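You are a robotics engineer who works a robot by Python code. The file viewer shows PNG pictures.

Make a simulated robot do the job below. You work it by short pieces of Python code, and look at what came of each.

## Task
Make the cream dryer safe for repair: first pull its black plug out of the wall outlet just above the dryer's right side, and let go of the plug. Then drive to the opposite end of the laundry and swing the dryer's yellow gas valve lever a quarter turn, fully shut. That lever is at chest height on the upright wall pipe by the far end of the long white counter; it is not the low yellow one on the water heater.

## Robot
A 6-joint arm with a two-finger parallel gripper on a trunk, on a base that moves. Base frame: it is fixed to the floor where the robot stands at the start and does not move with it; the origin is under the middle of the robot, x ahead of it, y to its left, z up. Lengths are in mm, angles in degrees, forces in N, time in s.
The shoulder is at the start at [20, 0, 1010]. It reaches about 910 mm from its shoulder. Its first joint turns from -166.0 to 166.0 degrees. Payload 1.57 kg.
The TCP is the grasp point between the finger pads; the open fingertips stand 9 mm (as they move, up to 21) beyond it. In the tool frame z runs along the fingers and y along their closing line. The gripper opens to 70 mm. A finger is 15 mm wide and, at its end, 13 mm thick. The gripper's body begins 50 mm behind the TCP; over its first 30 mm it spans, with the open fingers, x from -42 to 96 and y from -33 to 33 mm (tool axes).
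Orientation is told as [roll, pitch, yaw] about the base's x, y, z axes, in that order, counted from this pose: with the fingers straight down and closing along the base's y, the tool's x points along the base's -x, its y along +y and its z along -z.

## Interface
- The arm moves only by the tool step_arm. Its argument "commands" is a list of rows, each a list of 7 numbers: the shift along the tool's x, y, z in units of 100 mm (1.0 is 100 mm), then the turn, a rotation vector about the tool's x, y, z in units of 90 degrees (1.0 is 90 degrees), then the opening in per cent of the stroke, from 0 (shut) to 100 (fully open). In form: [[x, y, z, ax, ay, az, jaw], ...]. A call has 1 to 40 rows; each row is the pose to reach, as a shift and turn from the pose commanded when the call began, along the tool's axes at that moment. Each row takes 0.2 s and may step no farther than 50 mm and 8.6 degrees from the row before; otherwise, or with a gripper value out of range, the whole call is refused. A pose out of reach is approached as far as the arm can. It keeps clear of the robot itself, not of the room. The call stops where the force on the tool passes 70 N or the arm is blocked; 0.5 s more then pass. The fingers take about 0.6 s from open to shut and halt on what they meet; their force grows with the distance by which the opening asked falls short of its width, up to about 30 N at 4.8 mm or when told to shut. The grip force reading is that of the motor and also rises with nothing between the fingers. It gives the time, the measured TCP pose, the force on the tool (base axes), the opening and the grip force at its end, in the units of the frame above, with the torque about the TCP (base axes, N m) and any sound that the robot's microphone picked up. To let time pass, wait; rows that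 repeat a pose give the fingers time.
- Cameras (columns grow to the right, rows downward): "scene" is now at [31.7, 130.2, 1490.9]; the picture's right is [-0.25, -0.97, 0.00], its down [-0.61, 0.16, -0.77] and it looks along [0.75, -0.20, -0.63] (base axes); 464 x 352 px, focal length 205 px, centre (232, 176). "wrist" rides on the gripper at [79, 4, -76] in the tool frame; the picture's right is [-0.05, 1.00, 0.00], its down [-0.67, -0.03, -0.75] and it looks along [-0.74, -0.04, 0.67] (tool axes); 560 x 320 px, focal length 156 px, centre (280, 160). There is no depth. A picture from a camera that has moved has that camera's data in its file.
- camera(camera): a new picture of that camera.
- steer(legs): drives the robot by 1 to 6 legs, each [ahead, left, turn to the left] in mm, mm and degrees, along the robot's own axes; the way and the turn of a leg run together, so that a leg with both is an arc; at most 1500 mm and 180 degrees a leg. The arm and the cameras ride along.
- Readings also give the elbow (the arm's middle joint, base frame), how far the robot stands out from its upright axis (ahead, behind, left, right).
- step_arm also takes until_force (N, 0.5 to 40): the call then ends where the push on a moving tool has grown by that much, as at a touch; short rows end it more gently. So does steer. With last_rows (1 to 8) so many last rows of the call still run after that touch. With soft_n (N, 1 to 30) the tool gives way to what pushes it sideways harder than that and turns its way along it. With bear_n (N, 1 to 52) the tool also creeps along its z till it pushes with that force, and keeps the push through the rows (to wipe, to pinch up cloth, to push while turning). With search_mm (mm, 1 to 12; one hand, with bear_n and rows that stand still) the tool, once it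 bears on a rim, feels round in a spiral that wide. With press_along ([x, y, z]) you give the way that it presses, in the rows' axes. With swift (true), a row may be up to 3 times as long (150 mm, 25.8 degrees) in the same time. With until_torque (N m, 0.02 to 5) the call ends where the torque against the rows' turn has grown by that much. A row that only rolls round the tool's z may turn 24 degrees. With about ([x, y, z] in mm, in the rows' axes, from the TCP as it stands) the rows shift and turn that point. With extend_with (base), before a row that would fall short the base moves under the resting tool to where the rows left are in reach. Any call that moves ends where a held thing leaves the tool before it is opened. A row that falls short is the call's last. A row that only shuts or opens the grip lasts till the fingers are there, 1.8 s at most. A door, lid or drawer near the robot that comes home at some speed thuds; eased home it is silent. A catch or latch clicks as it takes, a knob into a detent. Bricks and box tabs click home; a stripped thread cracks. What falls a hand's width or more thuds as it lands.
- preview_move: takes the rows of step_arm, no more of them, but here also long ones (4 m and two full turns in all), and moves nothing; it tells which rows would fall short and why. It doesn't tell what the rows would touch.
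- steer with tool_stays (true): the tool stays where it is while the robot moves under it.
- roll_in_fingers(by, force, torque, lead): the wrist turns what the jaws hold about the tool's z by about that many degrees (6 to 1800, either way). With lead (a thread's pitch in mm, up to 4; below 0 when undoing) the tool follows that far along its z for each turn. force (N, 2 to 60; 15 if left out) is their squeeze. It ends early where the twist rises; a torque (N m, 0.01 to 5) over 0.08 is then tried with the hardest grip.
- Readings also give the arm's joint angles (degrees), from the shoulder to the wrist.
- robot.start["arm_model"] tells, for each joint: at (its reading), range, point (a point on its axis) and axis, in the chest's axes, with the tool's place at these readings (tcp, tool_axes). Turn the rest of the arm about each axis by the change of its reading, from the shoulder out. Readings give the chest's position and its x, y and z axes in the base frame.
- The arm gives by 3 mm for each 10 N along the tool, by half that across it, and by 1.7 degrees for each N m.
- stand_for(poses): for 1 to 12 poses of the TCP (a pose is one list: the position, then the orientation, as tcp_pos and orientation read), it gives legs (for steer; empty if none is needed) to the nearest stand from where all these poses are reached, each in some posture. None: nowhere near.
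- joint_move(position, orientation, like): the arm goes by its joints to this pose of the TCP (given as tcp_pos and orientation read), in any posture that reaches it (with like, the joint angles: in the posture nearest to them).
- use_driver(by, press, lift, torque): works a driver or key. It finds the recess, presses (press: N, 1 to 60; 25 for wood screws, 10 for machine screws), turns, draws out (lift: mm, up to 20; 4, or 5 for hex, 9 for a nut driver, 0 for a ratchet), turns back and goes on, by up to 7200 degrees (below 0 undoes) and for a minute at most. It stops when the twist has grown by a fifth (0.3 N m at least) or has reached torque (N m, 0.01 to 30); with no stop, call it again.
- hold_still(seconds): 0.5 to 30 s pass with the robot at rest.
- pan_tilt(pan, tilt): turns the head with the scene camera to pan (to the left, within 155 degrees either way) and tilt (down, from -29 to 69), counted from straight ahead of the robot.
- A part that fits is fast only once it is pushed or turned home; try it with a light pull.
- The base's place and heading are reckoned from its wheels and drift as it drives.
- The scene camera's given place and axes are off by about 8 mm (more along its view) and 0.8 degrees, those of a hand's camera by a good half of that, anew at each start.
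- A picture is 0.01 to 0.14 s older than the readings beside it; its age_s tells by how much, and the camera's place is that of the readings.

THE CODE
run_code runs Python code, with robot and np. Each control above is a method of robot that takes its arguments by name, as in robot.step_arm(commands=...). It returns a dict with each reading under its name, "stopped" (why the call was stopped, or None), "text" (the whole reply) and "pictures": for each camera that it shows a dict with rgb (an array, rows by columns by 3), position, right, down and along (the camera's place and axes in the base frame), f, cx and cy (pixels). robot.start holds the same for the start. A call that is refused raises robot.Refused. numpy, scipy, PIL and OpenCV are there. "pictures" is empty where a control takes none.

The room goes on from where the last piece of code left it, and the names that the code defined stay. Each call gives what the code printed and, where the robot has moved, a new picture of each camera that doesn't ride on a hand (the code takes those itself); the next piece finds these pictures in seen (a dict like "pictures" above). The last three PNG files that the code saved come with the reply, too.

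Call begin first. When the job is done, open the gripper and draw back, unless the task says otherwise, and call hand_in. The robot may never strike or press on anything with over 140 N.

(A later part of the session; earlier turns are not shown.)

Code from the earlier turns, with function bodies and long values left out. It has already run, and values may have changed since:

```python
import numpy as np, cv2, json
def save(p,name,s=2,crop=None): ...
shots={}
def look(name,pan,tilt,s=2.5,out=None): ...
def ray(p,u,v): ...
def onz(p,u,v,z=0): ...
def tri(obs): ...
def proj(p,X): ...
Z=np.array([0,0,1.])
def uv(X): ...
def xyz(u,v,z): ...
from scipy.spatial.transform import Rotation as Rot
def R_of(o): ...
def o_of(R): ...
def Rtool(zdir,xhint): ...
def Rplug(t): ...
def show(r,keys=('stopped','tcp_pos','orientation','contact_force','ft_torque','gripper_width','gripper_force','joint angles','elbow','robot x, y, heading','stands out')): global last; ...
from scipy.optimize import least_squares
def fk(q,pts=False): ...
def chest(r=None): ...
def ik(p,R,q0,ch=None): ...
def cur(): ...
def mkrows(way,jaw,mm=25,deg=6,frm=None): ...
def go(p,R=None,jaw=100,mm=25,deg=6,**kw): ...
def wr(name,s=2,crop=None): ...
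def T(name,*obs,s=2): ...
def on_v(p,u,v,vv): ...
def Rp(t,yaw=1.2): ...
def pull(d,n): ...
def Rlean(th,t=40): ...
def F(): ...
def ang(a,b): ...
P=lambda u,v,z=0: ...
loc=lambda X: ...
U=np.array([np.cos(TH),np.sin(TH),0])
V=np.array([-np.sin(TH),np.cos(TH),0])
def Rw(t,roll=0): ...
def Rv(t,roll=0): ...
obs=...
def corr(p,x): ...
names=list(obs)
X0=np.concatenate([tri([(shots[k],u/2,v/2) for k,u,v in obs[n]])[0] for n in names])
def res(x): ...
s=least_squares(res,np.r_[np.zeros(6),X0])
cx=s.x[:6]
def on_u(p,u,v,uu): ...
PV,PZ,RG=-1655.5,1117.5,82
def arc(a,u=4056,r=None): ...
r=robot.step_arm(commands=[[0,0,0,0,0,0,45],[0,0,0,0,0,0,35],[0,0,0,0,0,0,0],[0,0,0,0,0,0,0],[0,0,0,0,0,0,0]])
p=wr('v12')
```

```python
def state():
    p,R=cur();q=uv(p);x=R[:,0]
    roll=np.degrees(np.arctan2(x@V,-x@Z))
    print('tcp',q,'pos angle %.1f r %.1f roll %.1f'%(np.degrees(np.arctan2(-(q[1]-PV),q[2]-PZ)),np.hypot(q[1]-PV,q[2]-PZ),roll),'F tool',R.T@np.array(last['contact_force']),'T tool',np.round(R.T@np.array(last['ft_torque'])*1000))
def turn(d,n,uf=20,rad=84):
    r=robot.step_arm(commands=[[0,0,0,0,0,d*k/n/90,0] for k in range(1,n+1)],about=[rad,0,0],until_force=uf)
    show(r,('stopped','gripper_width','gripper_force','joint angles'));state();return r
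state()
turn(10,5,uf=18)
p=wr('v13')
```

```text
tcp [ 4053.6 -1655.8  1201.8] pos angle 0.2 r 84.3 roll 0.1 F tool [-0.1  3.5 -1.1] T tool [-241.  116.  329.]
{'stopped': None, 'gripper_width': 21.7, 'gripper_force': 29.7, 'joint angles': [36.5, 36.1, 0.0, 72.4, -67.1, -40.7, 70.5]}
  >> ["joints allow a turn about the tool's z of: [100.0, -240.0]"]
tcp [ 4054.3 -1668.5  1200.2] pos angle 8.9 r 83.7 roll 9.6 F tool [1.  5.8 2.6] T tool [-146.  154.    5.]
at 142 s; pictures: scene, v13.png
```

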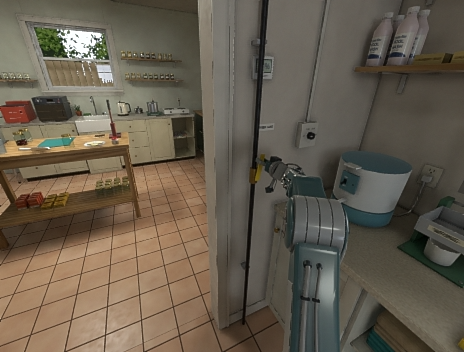

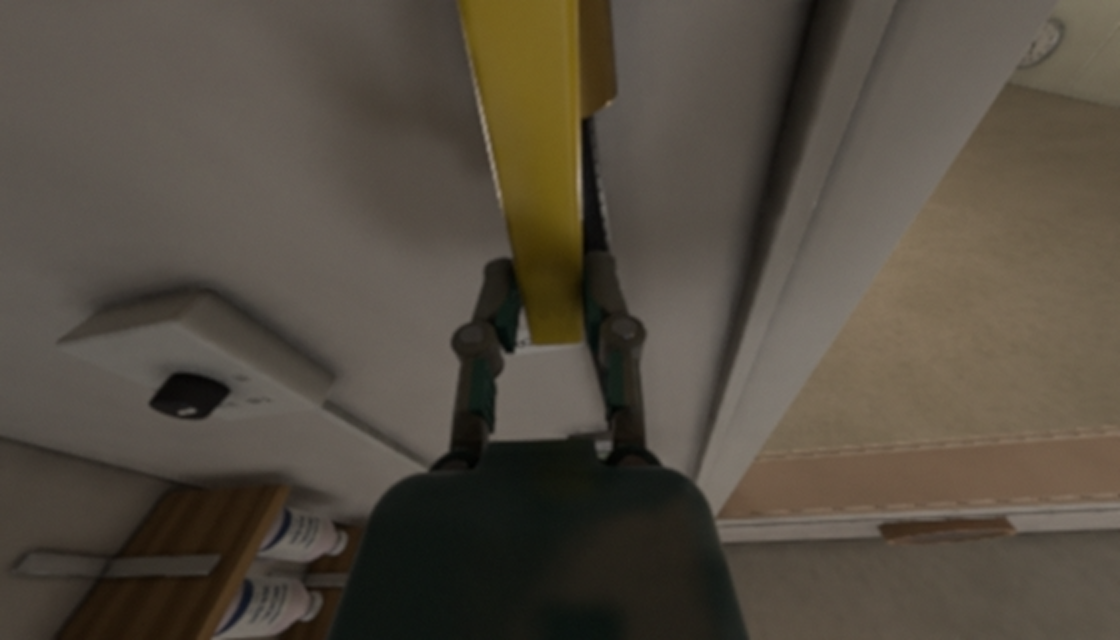

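```python
r=turn(35,14,uf=15)
p=wr('v14')
if not r['stopped']:
    r=turn(35,14,uf=15)
    p=wr('v15')
```

```text
{'stopped': None, 'gripper_width': 21.7, 'gripper_force': 30.2, 'joint angles': [39.6, 42.0, 0.0, 66.0, -69.3, -43.3, 107.4]}
  >> ["joints allow a turn about the tool's z of: [60.0, -280.0]"]
tcp [ 4055.4 -1712.3  1178.9] pos angle 42.8 r 83.6 roll 44.5 F tool [1.8 4.4 2.4] T tool [-145. -105.  -13.]
{'stopped': None, 'gripper_width': 21.7, 'gripper_force': 30.1, 'joint angles': [41.2, 47.1, 0.0, 64.0, -67.7, -46.0, 139.4]}
  >> ["joints allow a turn about the tool's z of: [30.0, -310.0]"]
tcp [ 4054.9 -1735.4  1134.5] pos angle 78.0 r 81.7 roll 79.7 F tool [ 6.4  4.6 -0.4] T tool [-71. 272.   8.]
at 149 s; pictures: scene, v14.png, v15.png
```

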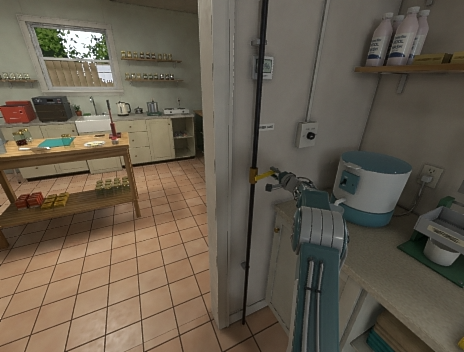

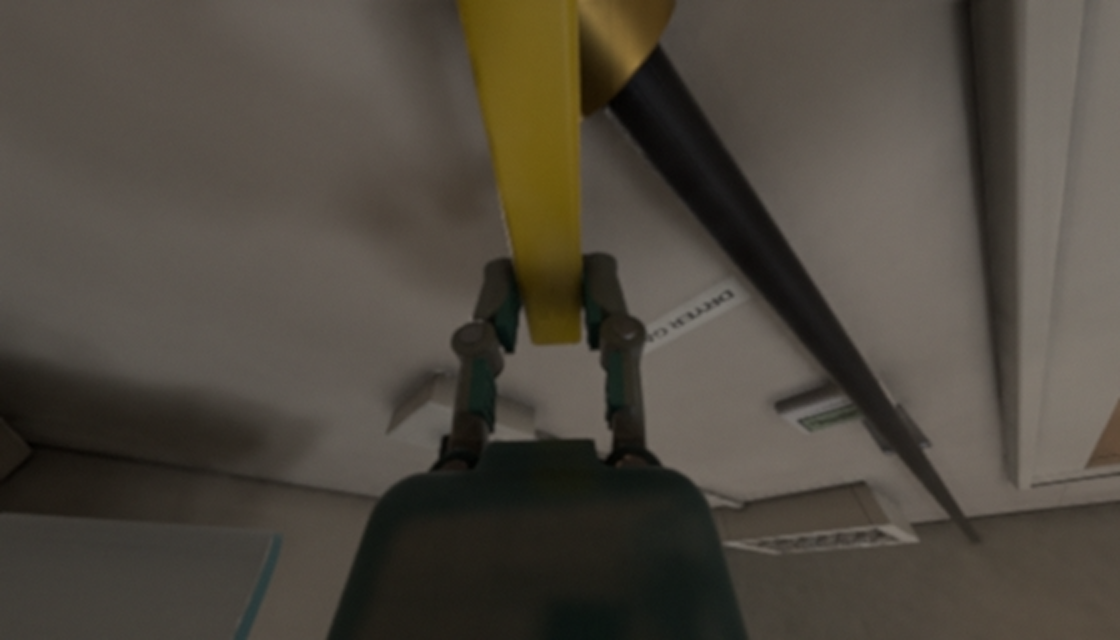

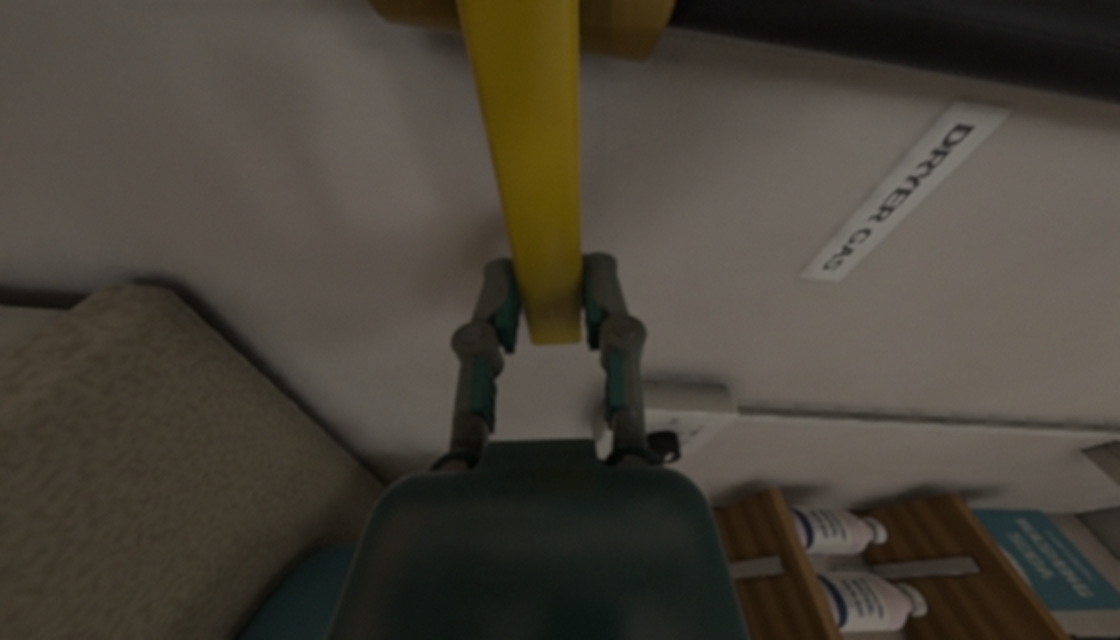

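```python
rows=[[0.015*min(1,k/3),0,0,0,0,1.0*k/90,0] for k in range(1,21)]
r=robot.step_arm(commands=rows,about=[80,0,0],until_force=10)
show(r,('stopped','gripper_width','gripper_force','joint angles'));state()
r=robot.hold_still(seconds=0.6);show(r,('stopped',));state()
p=wr('v16')
```

```text
{'stopped': "stopped in row 15: the force on the tool changed by as much as was asked; the commanded pose now lies on the row's line, as far along as the tool got", 'gripper_width': 22.1, 'gripper_force': 29.4, 'joint angles': [41.3, 48.0, 0.0, 64.8, -66.0, -47.0, 148.2]}
  >> ["joints allow a turn about the tool's z of: [20.0, -320.0]", "stopped in row 15: the force on the tool changed by as much as was asked; the commanded pose now lies on the row's line, as far along as the tool got"]
tcp [ 4055.6 -1736.5  1119.4] pos angle 88.7 r 81.1 roll 90.8 F tool [ 3.6  0.6 -1.1] T tool [  81.   91. -208.]
{'stopped': None}
  >> ['mean force: [2.86, -2.35, 0.13]']
tcp [ 4055.7 -1736.6  1119.4] pos angle 88.7 r 81.1 roll 90.8 F tool [3.7 0.  0.5] T tool [ 142.  190. -290.]
at 153 s; pictures: scene, v16.png
```

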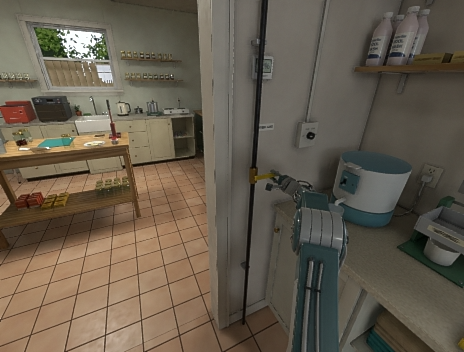

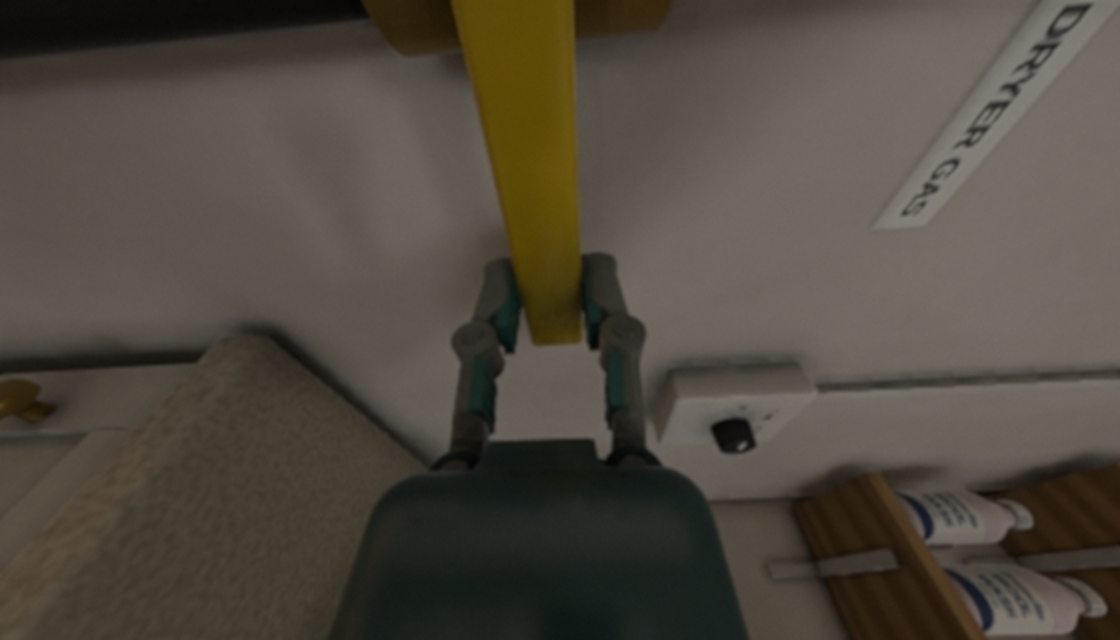

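```python
rows=[[0,-0.005*k,0,0,0,0,0] for k in range(1,7)]+[[0,-0.03,0,0,0,0,0]]*2
r=robot.step_arm(commands=rows,until_force=18)
show(r,('stopped','gripper_width','gripper_force'));state()
p=wr('v17')
```

```text
{'stopped': None, 'gripper_width': 21.6, 'gripper_force': 29.6}
  >> ['mean force: [4.1, 0.28, 6.03]', "joints allow a turn about the tool's z of: [20.0, -320.0]"]
tcp [ 4055.8 -1736.6  1119.3] pos angle 88.7 r 81.1 roll 90.3 F tool [ 2.5  5.9 -3.6] T tool [  95.  174. -369.]
at 155 s; pictures: scene, v17.png
```

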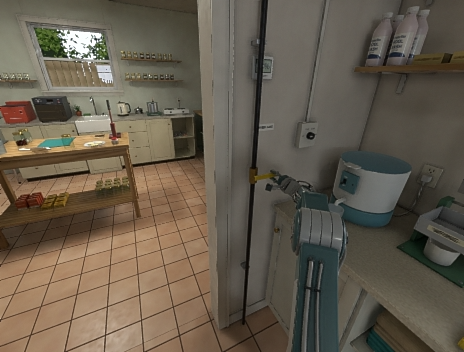

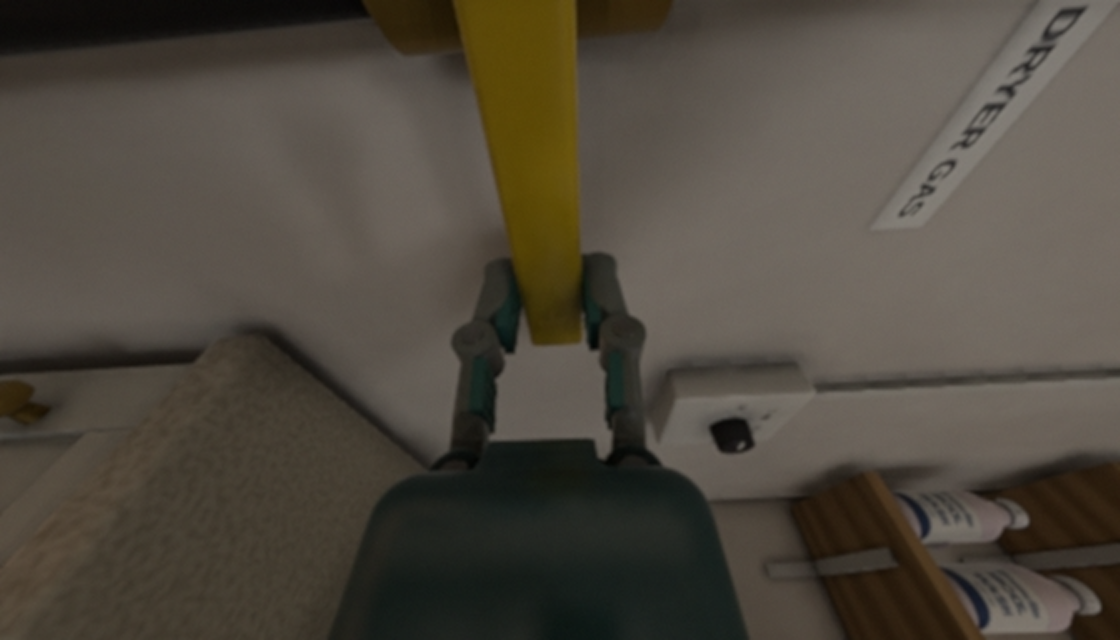

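```python
rows=[[0,-0.005*k,0,0,0,0,0] for k in range(1,7)]+[[0,-0.03,0,0,0,0,0]]*2
r=robot.step_arm(commands=rows,until_force=15)
show(r,('stopped','gripper_width','gripper_force'));state()
p=wr('v18')
```

```text
{'stopped': None, 'gripper_width': 21.6, 'gripper_force': 30.3}
  >> ['mean force: [0.62, -1.35, 11.29]', "joints allow a turn about the tool's z of: [20.0, -320.0]"]
tcp [ 4055.9 -1736.7  1119.2] pos angle 88.8 r 81.2 roll 90.3 F tool [ 1.3 10.6  0.2] T tool [-345. -169. -569.]
at 157 s; pictures: scene, v18.png
```

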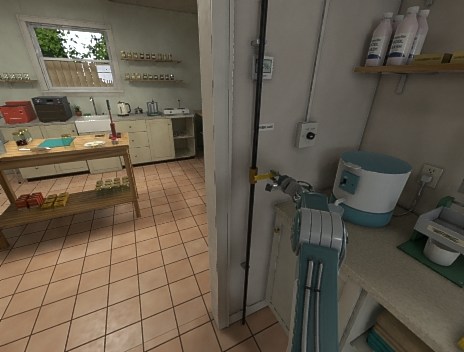

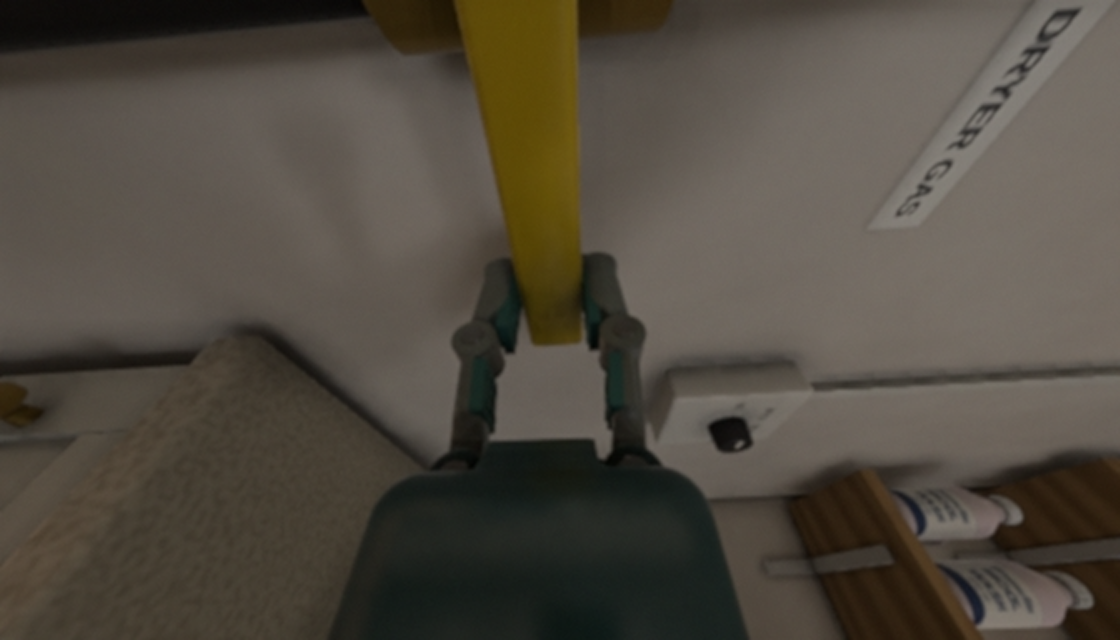

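```python
r=robot.step_arm(commands=[[0,0.015,0,0,0,0,0],[0,0.02,0,0,0,0,50],[0,0.02,0,0,0,0,75],[0,0.02,0,0,0,0,75]]);show(r,('stopped','gripper_width','contact_force'));state()
r=robot.step_arm(commands=[[0,0,-0.1*k,0,0,0,75] for k in range(1,9)],until_force=6);show(r,('stopped','gripper_width','contact_force'));state()
wr('v19')
go(xyz(3960,-1700,1120),Rv(10,0),jaw=100,mm=20,deg=6)
p=wr('v20')
go(xyz(3900,-1600,1040),Rv(10,0),jaw=100,mm=20,deg=6)
wr('v21')
r1=look('t',-25,25,out='t.png');save(r1,'z.png',8,(220,120,310,210))
save(shots['v20'],'v20.png',2)
```

```text
{'stopped': None, 'gripper_width': 53.0, 'contact_force': [-0.1, 0.0, 0.2]}
  >> ['mean force: [-0.01, 0.1, -0.32]', "joints allow a turn about the tool's z of: [20.0, -320.0]"]
tcp [ 4056.3 -1737.9  1114.8] pos angle 91.9 r 82.4 roll 91.5 F tool [-0.1  0.2  0.1] T tool [ 14. -20.   0.]
{'stopped': None, 'gripper_width': 53.0, 'contact_force': [-0.4, 0.2, 0.1]}
  >> ["joints allow a turn about the tool's z of: [30.0, -310.0]"]
tcp [ 3976.8 -1738.2  1115. ] pos angle 91.7 r 82.8 roll 91.5 F tool [-0.4  0.1  0.1] T tool [ -8. -10.   7.]
{'stopped': None, 'tcp_pos': [-3953.0, -1716.9, 1120.1], 'orientation': [-1.1, -80.0, -132.4], 'contact_force': [0.3, -0.7, 0.8], 'ft_torque': [-0.01, -0.02, 0.02], 'gripper_width': 69.5, 'gripper_force': 0.0, 'joint angles': [44.5, 30.4, 0.0, 89.9, -73.3, -46.0, 56.8], 'elbow': [-3495.0, -1567.8, 1300.3], 'robot x, y, heading': [-3266.2, -1542.3, -133.0], 'stands out': [608.0, 370.0, 335.0, 442.0]}
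  >> ["joints allow a turn about the tool's z of: [110.0, -230.0]"]
   uv [ 3960.6 -1699.4  1120.1]
{'stopped': None, 'tcp_pos': [-3838.0, -1740.3, 1040.1], 'orientation': [-0.2, -80.0, -133.0], 'contact_force': [0.0, 0.5, -0.1], 'ft_torque': [0.0, -0.01, -0.01], 'gripper_width': 69.5, 'gripper_force': 0.0, 'joint angles': [40.8, 22.8, 0.0, 118.0, -53.8, -52.7, 31.1], 'elbow': [-3453.0, -1575.1, 1327.0], 'robot x, y, heading': [-3266.2, -1542.3, -133.0], 'stands out': [546.0, 370.0, 335.0, 338.0]}
  >> ["joints allow a turn about the tool's z of: [140.0, -200.0]"]
   uv [ 3898.7 -1599.7  1040.1]
t None [-3207.  -1643.2  1511.5] [-0.8 -0.3 -0.4]
at 168 s; pictures: scene, t.png, z.png, v20.png
```

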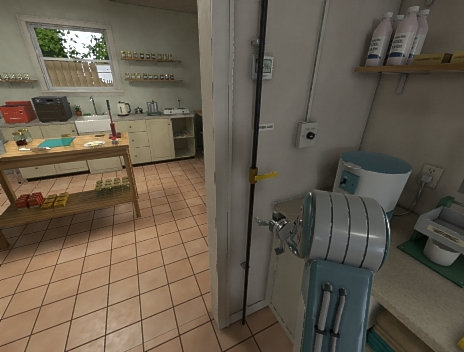

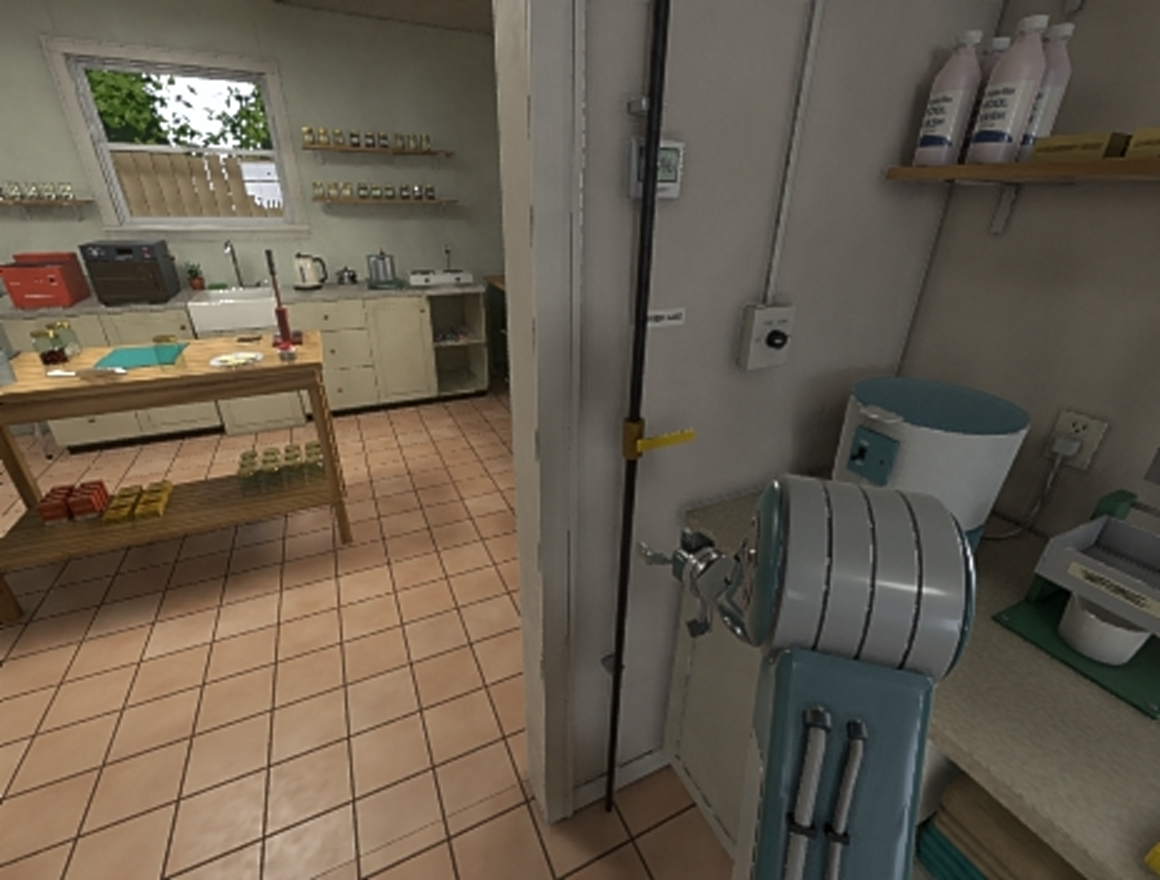

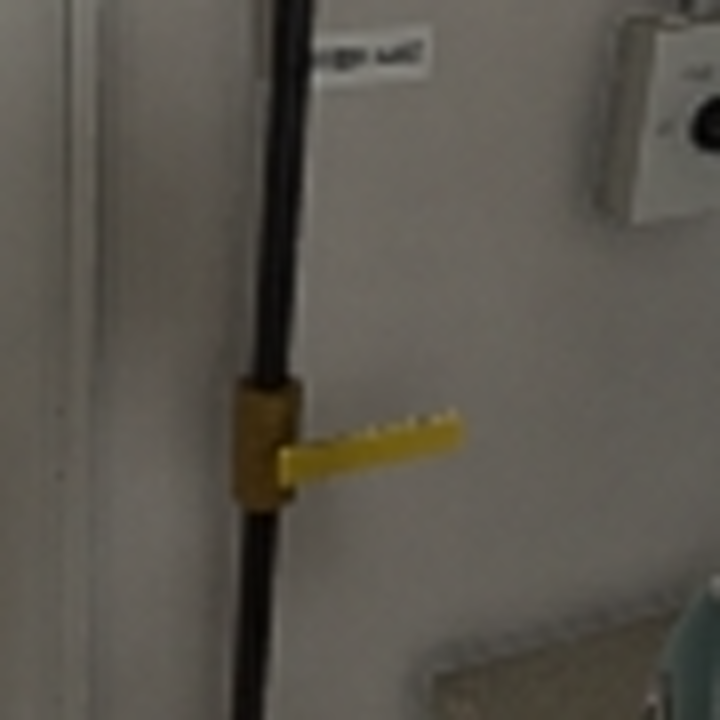

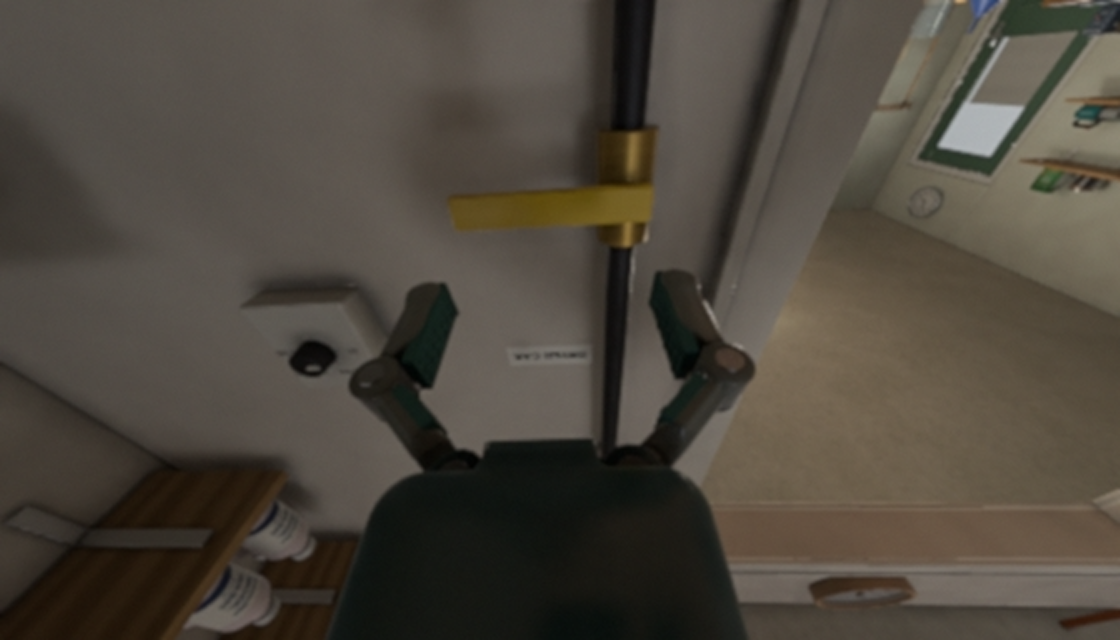

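```python
p=corr(shots['v20'],cx)
for a_,b_ in [((449,198),(653,183)),((455,230),(651,221))]:
    A=on_u(p,a_[0]/2,a_[1]/2,4062);B=on_u(p,b_[0]/2,b_[1]/2,4062);print(A,B,np.degrees(np.arctan2(-(A[1]-B[1]),A[2]-B[2])))
A=on_u(p,635/2,2/2,4094);B=on_u(p,611/2,430/2,4094);print('pipe',np.degrees(np.arctan2(-(B[1]-A[1]),B[2]-A[2])))
p=look('u',150,15);save(p,'z.png',8,(60,130,180,230))
```

```text
[ 4062.  -1765.5  1107.5] [ 4062.  -1647.3  1105.5] 89.0568252756077
[ 4062.  -1767.1  1126.8] [ 4062.  -1645.8  1127.5] 90.3176994124592
pipe -0.6139569285061198
u None [-3013.5 -1575.8  1529.8] [ 0.9  0.3 -0.3]
at 171 s; pictures: scene, u.png, z.png
```

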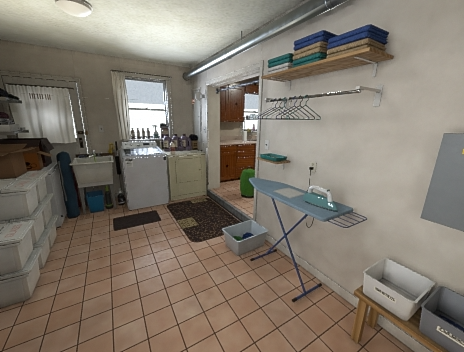

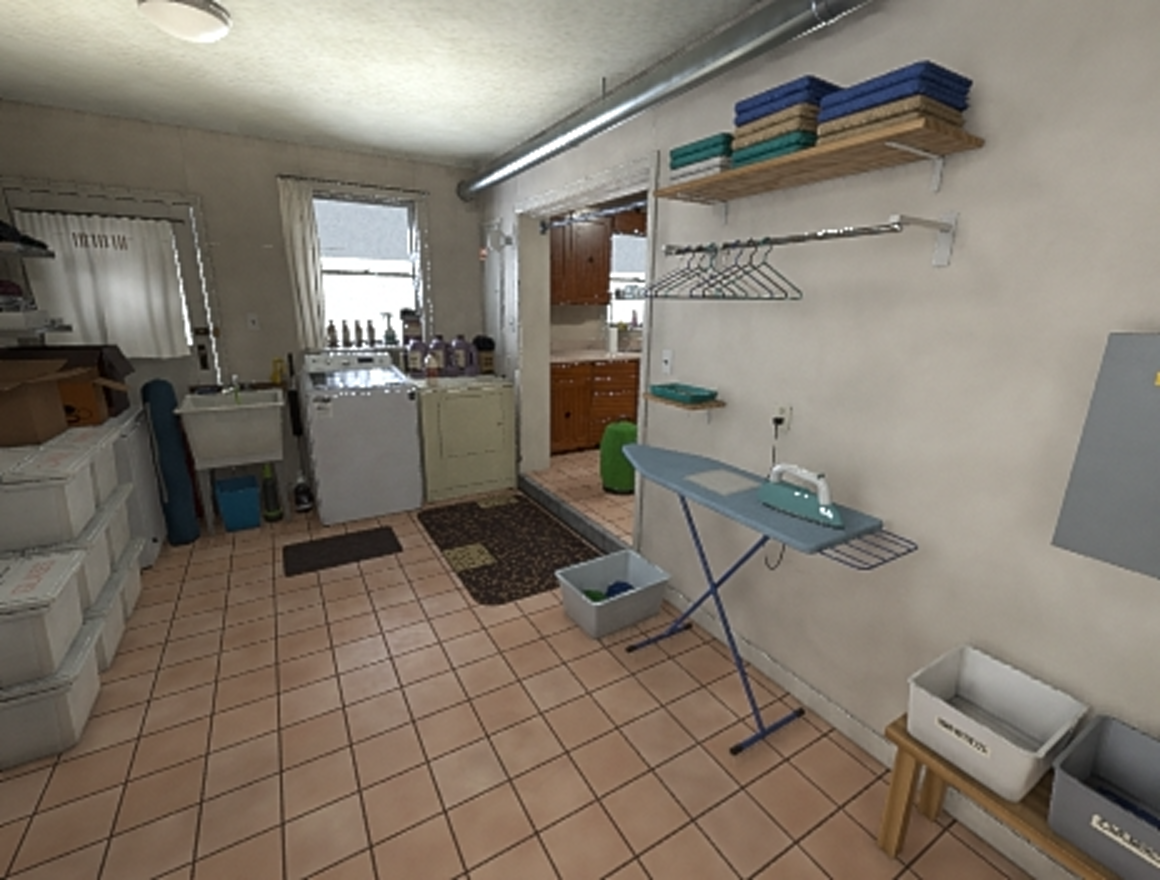

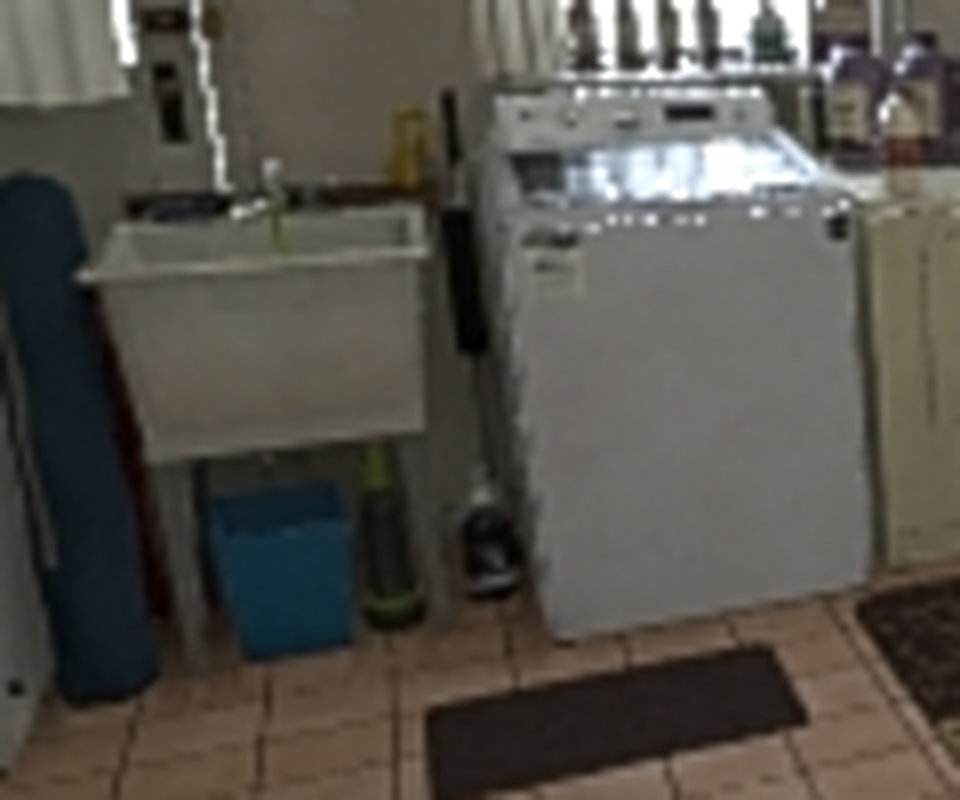

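Request:
hand_in()

```text
Handed in.
```

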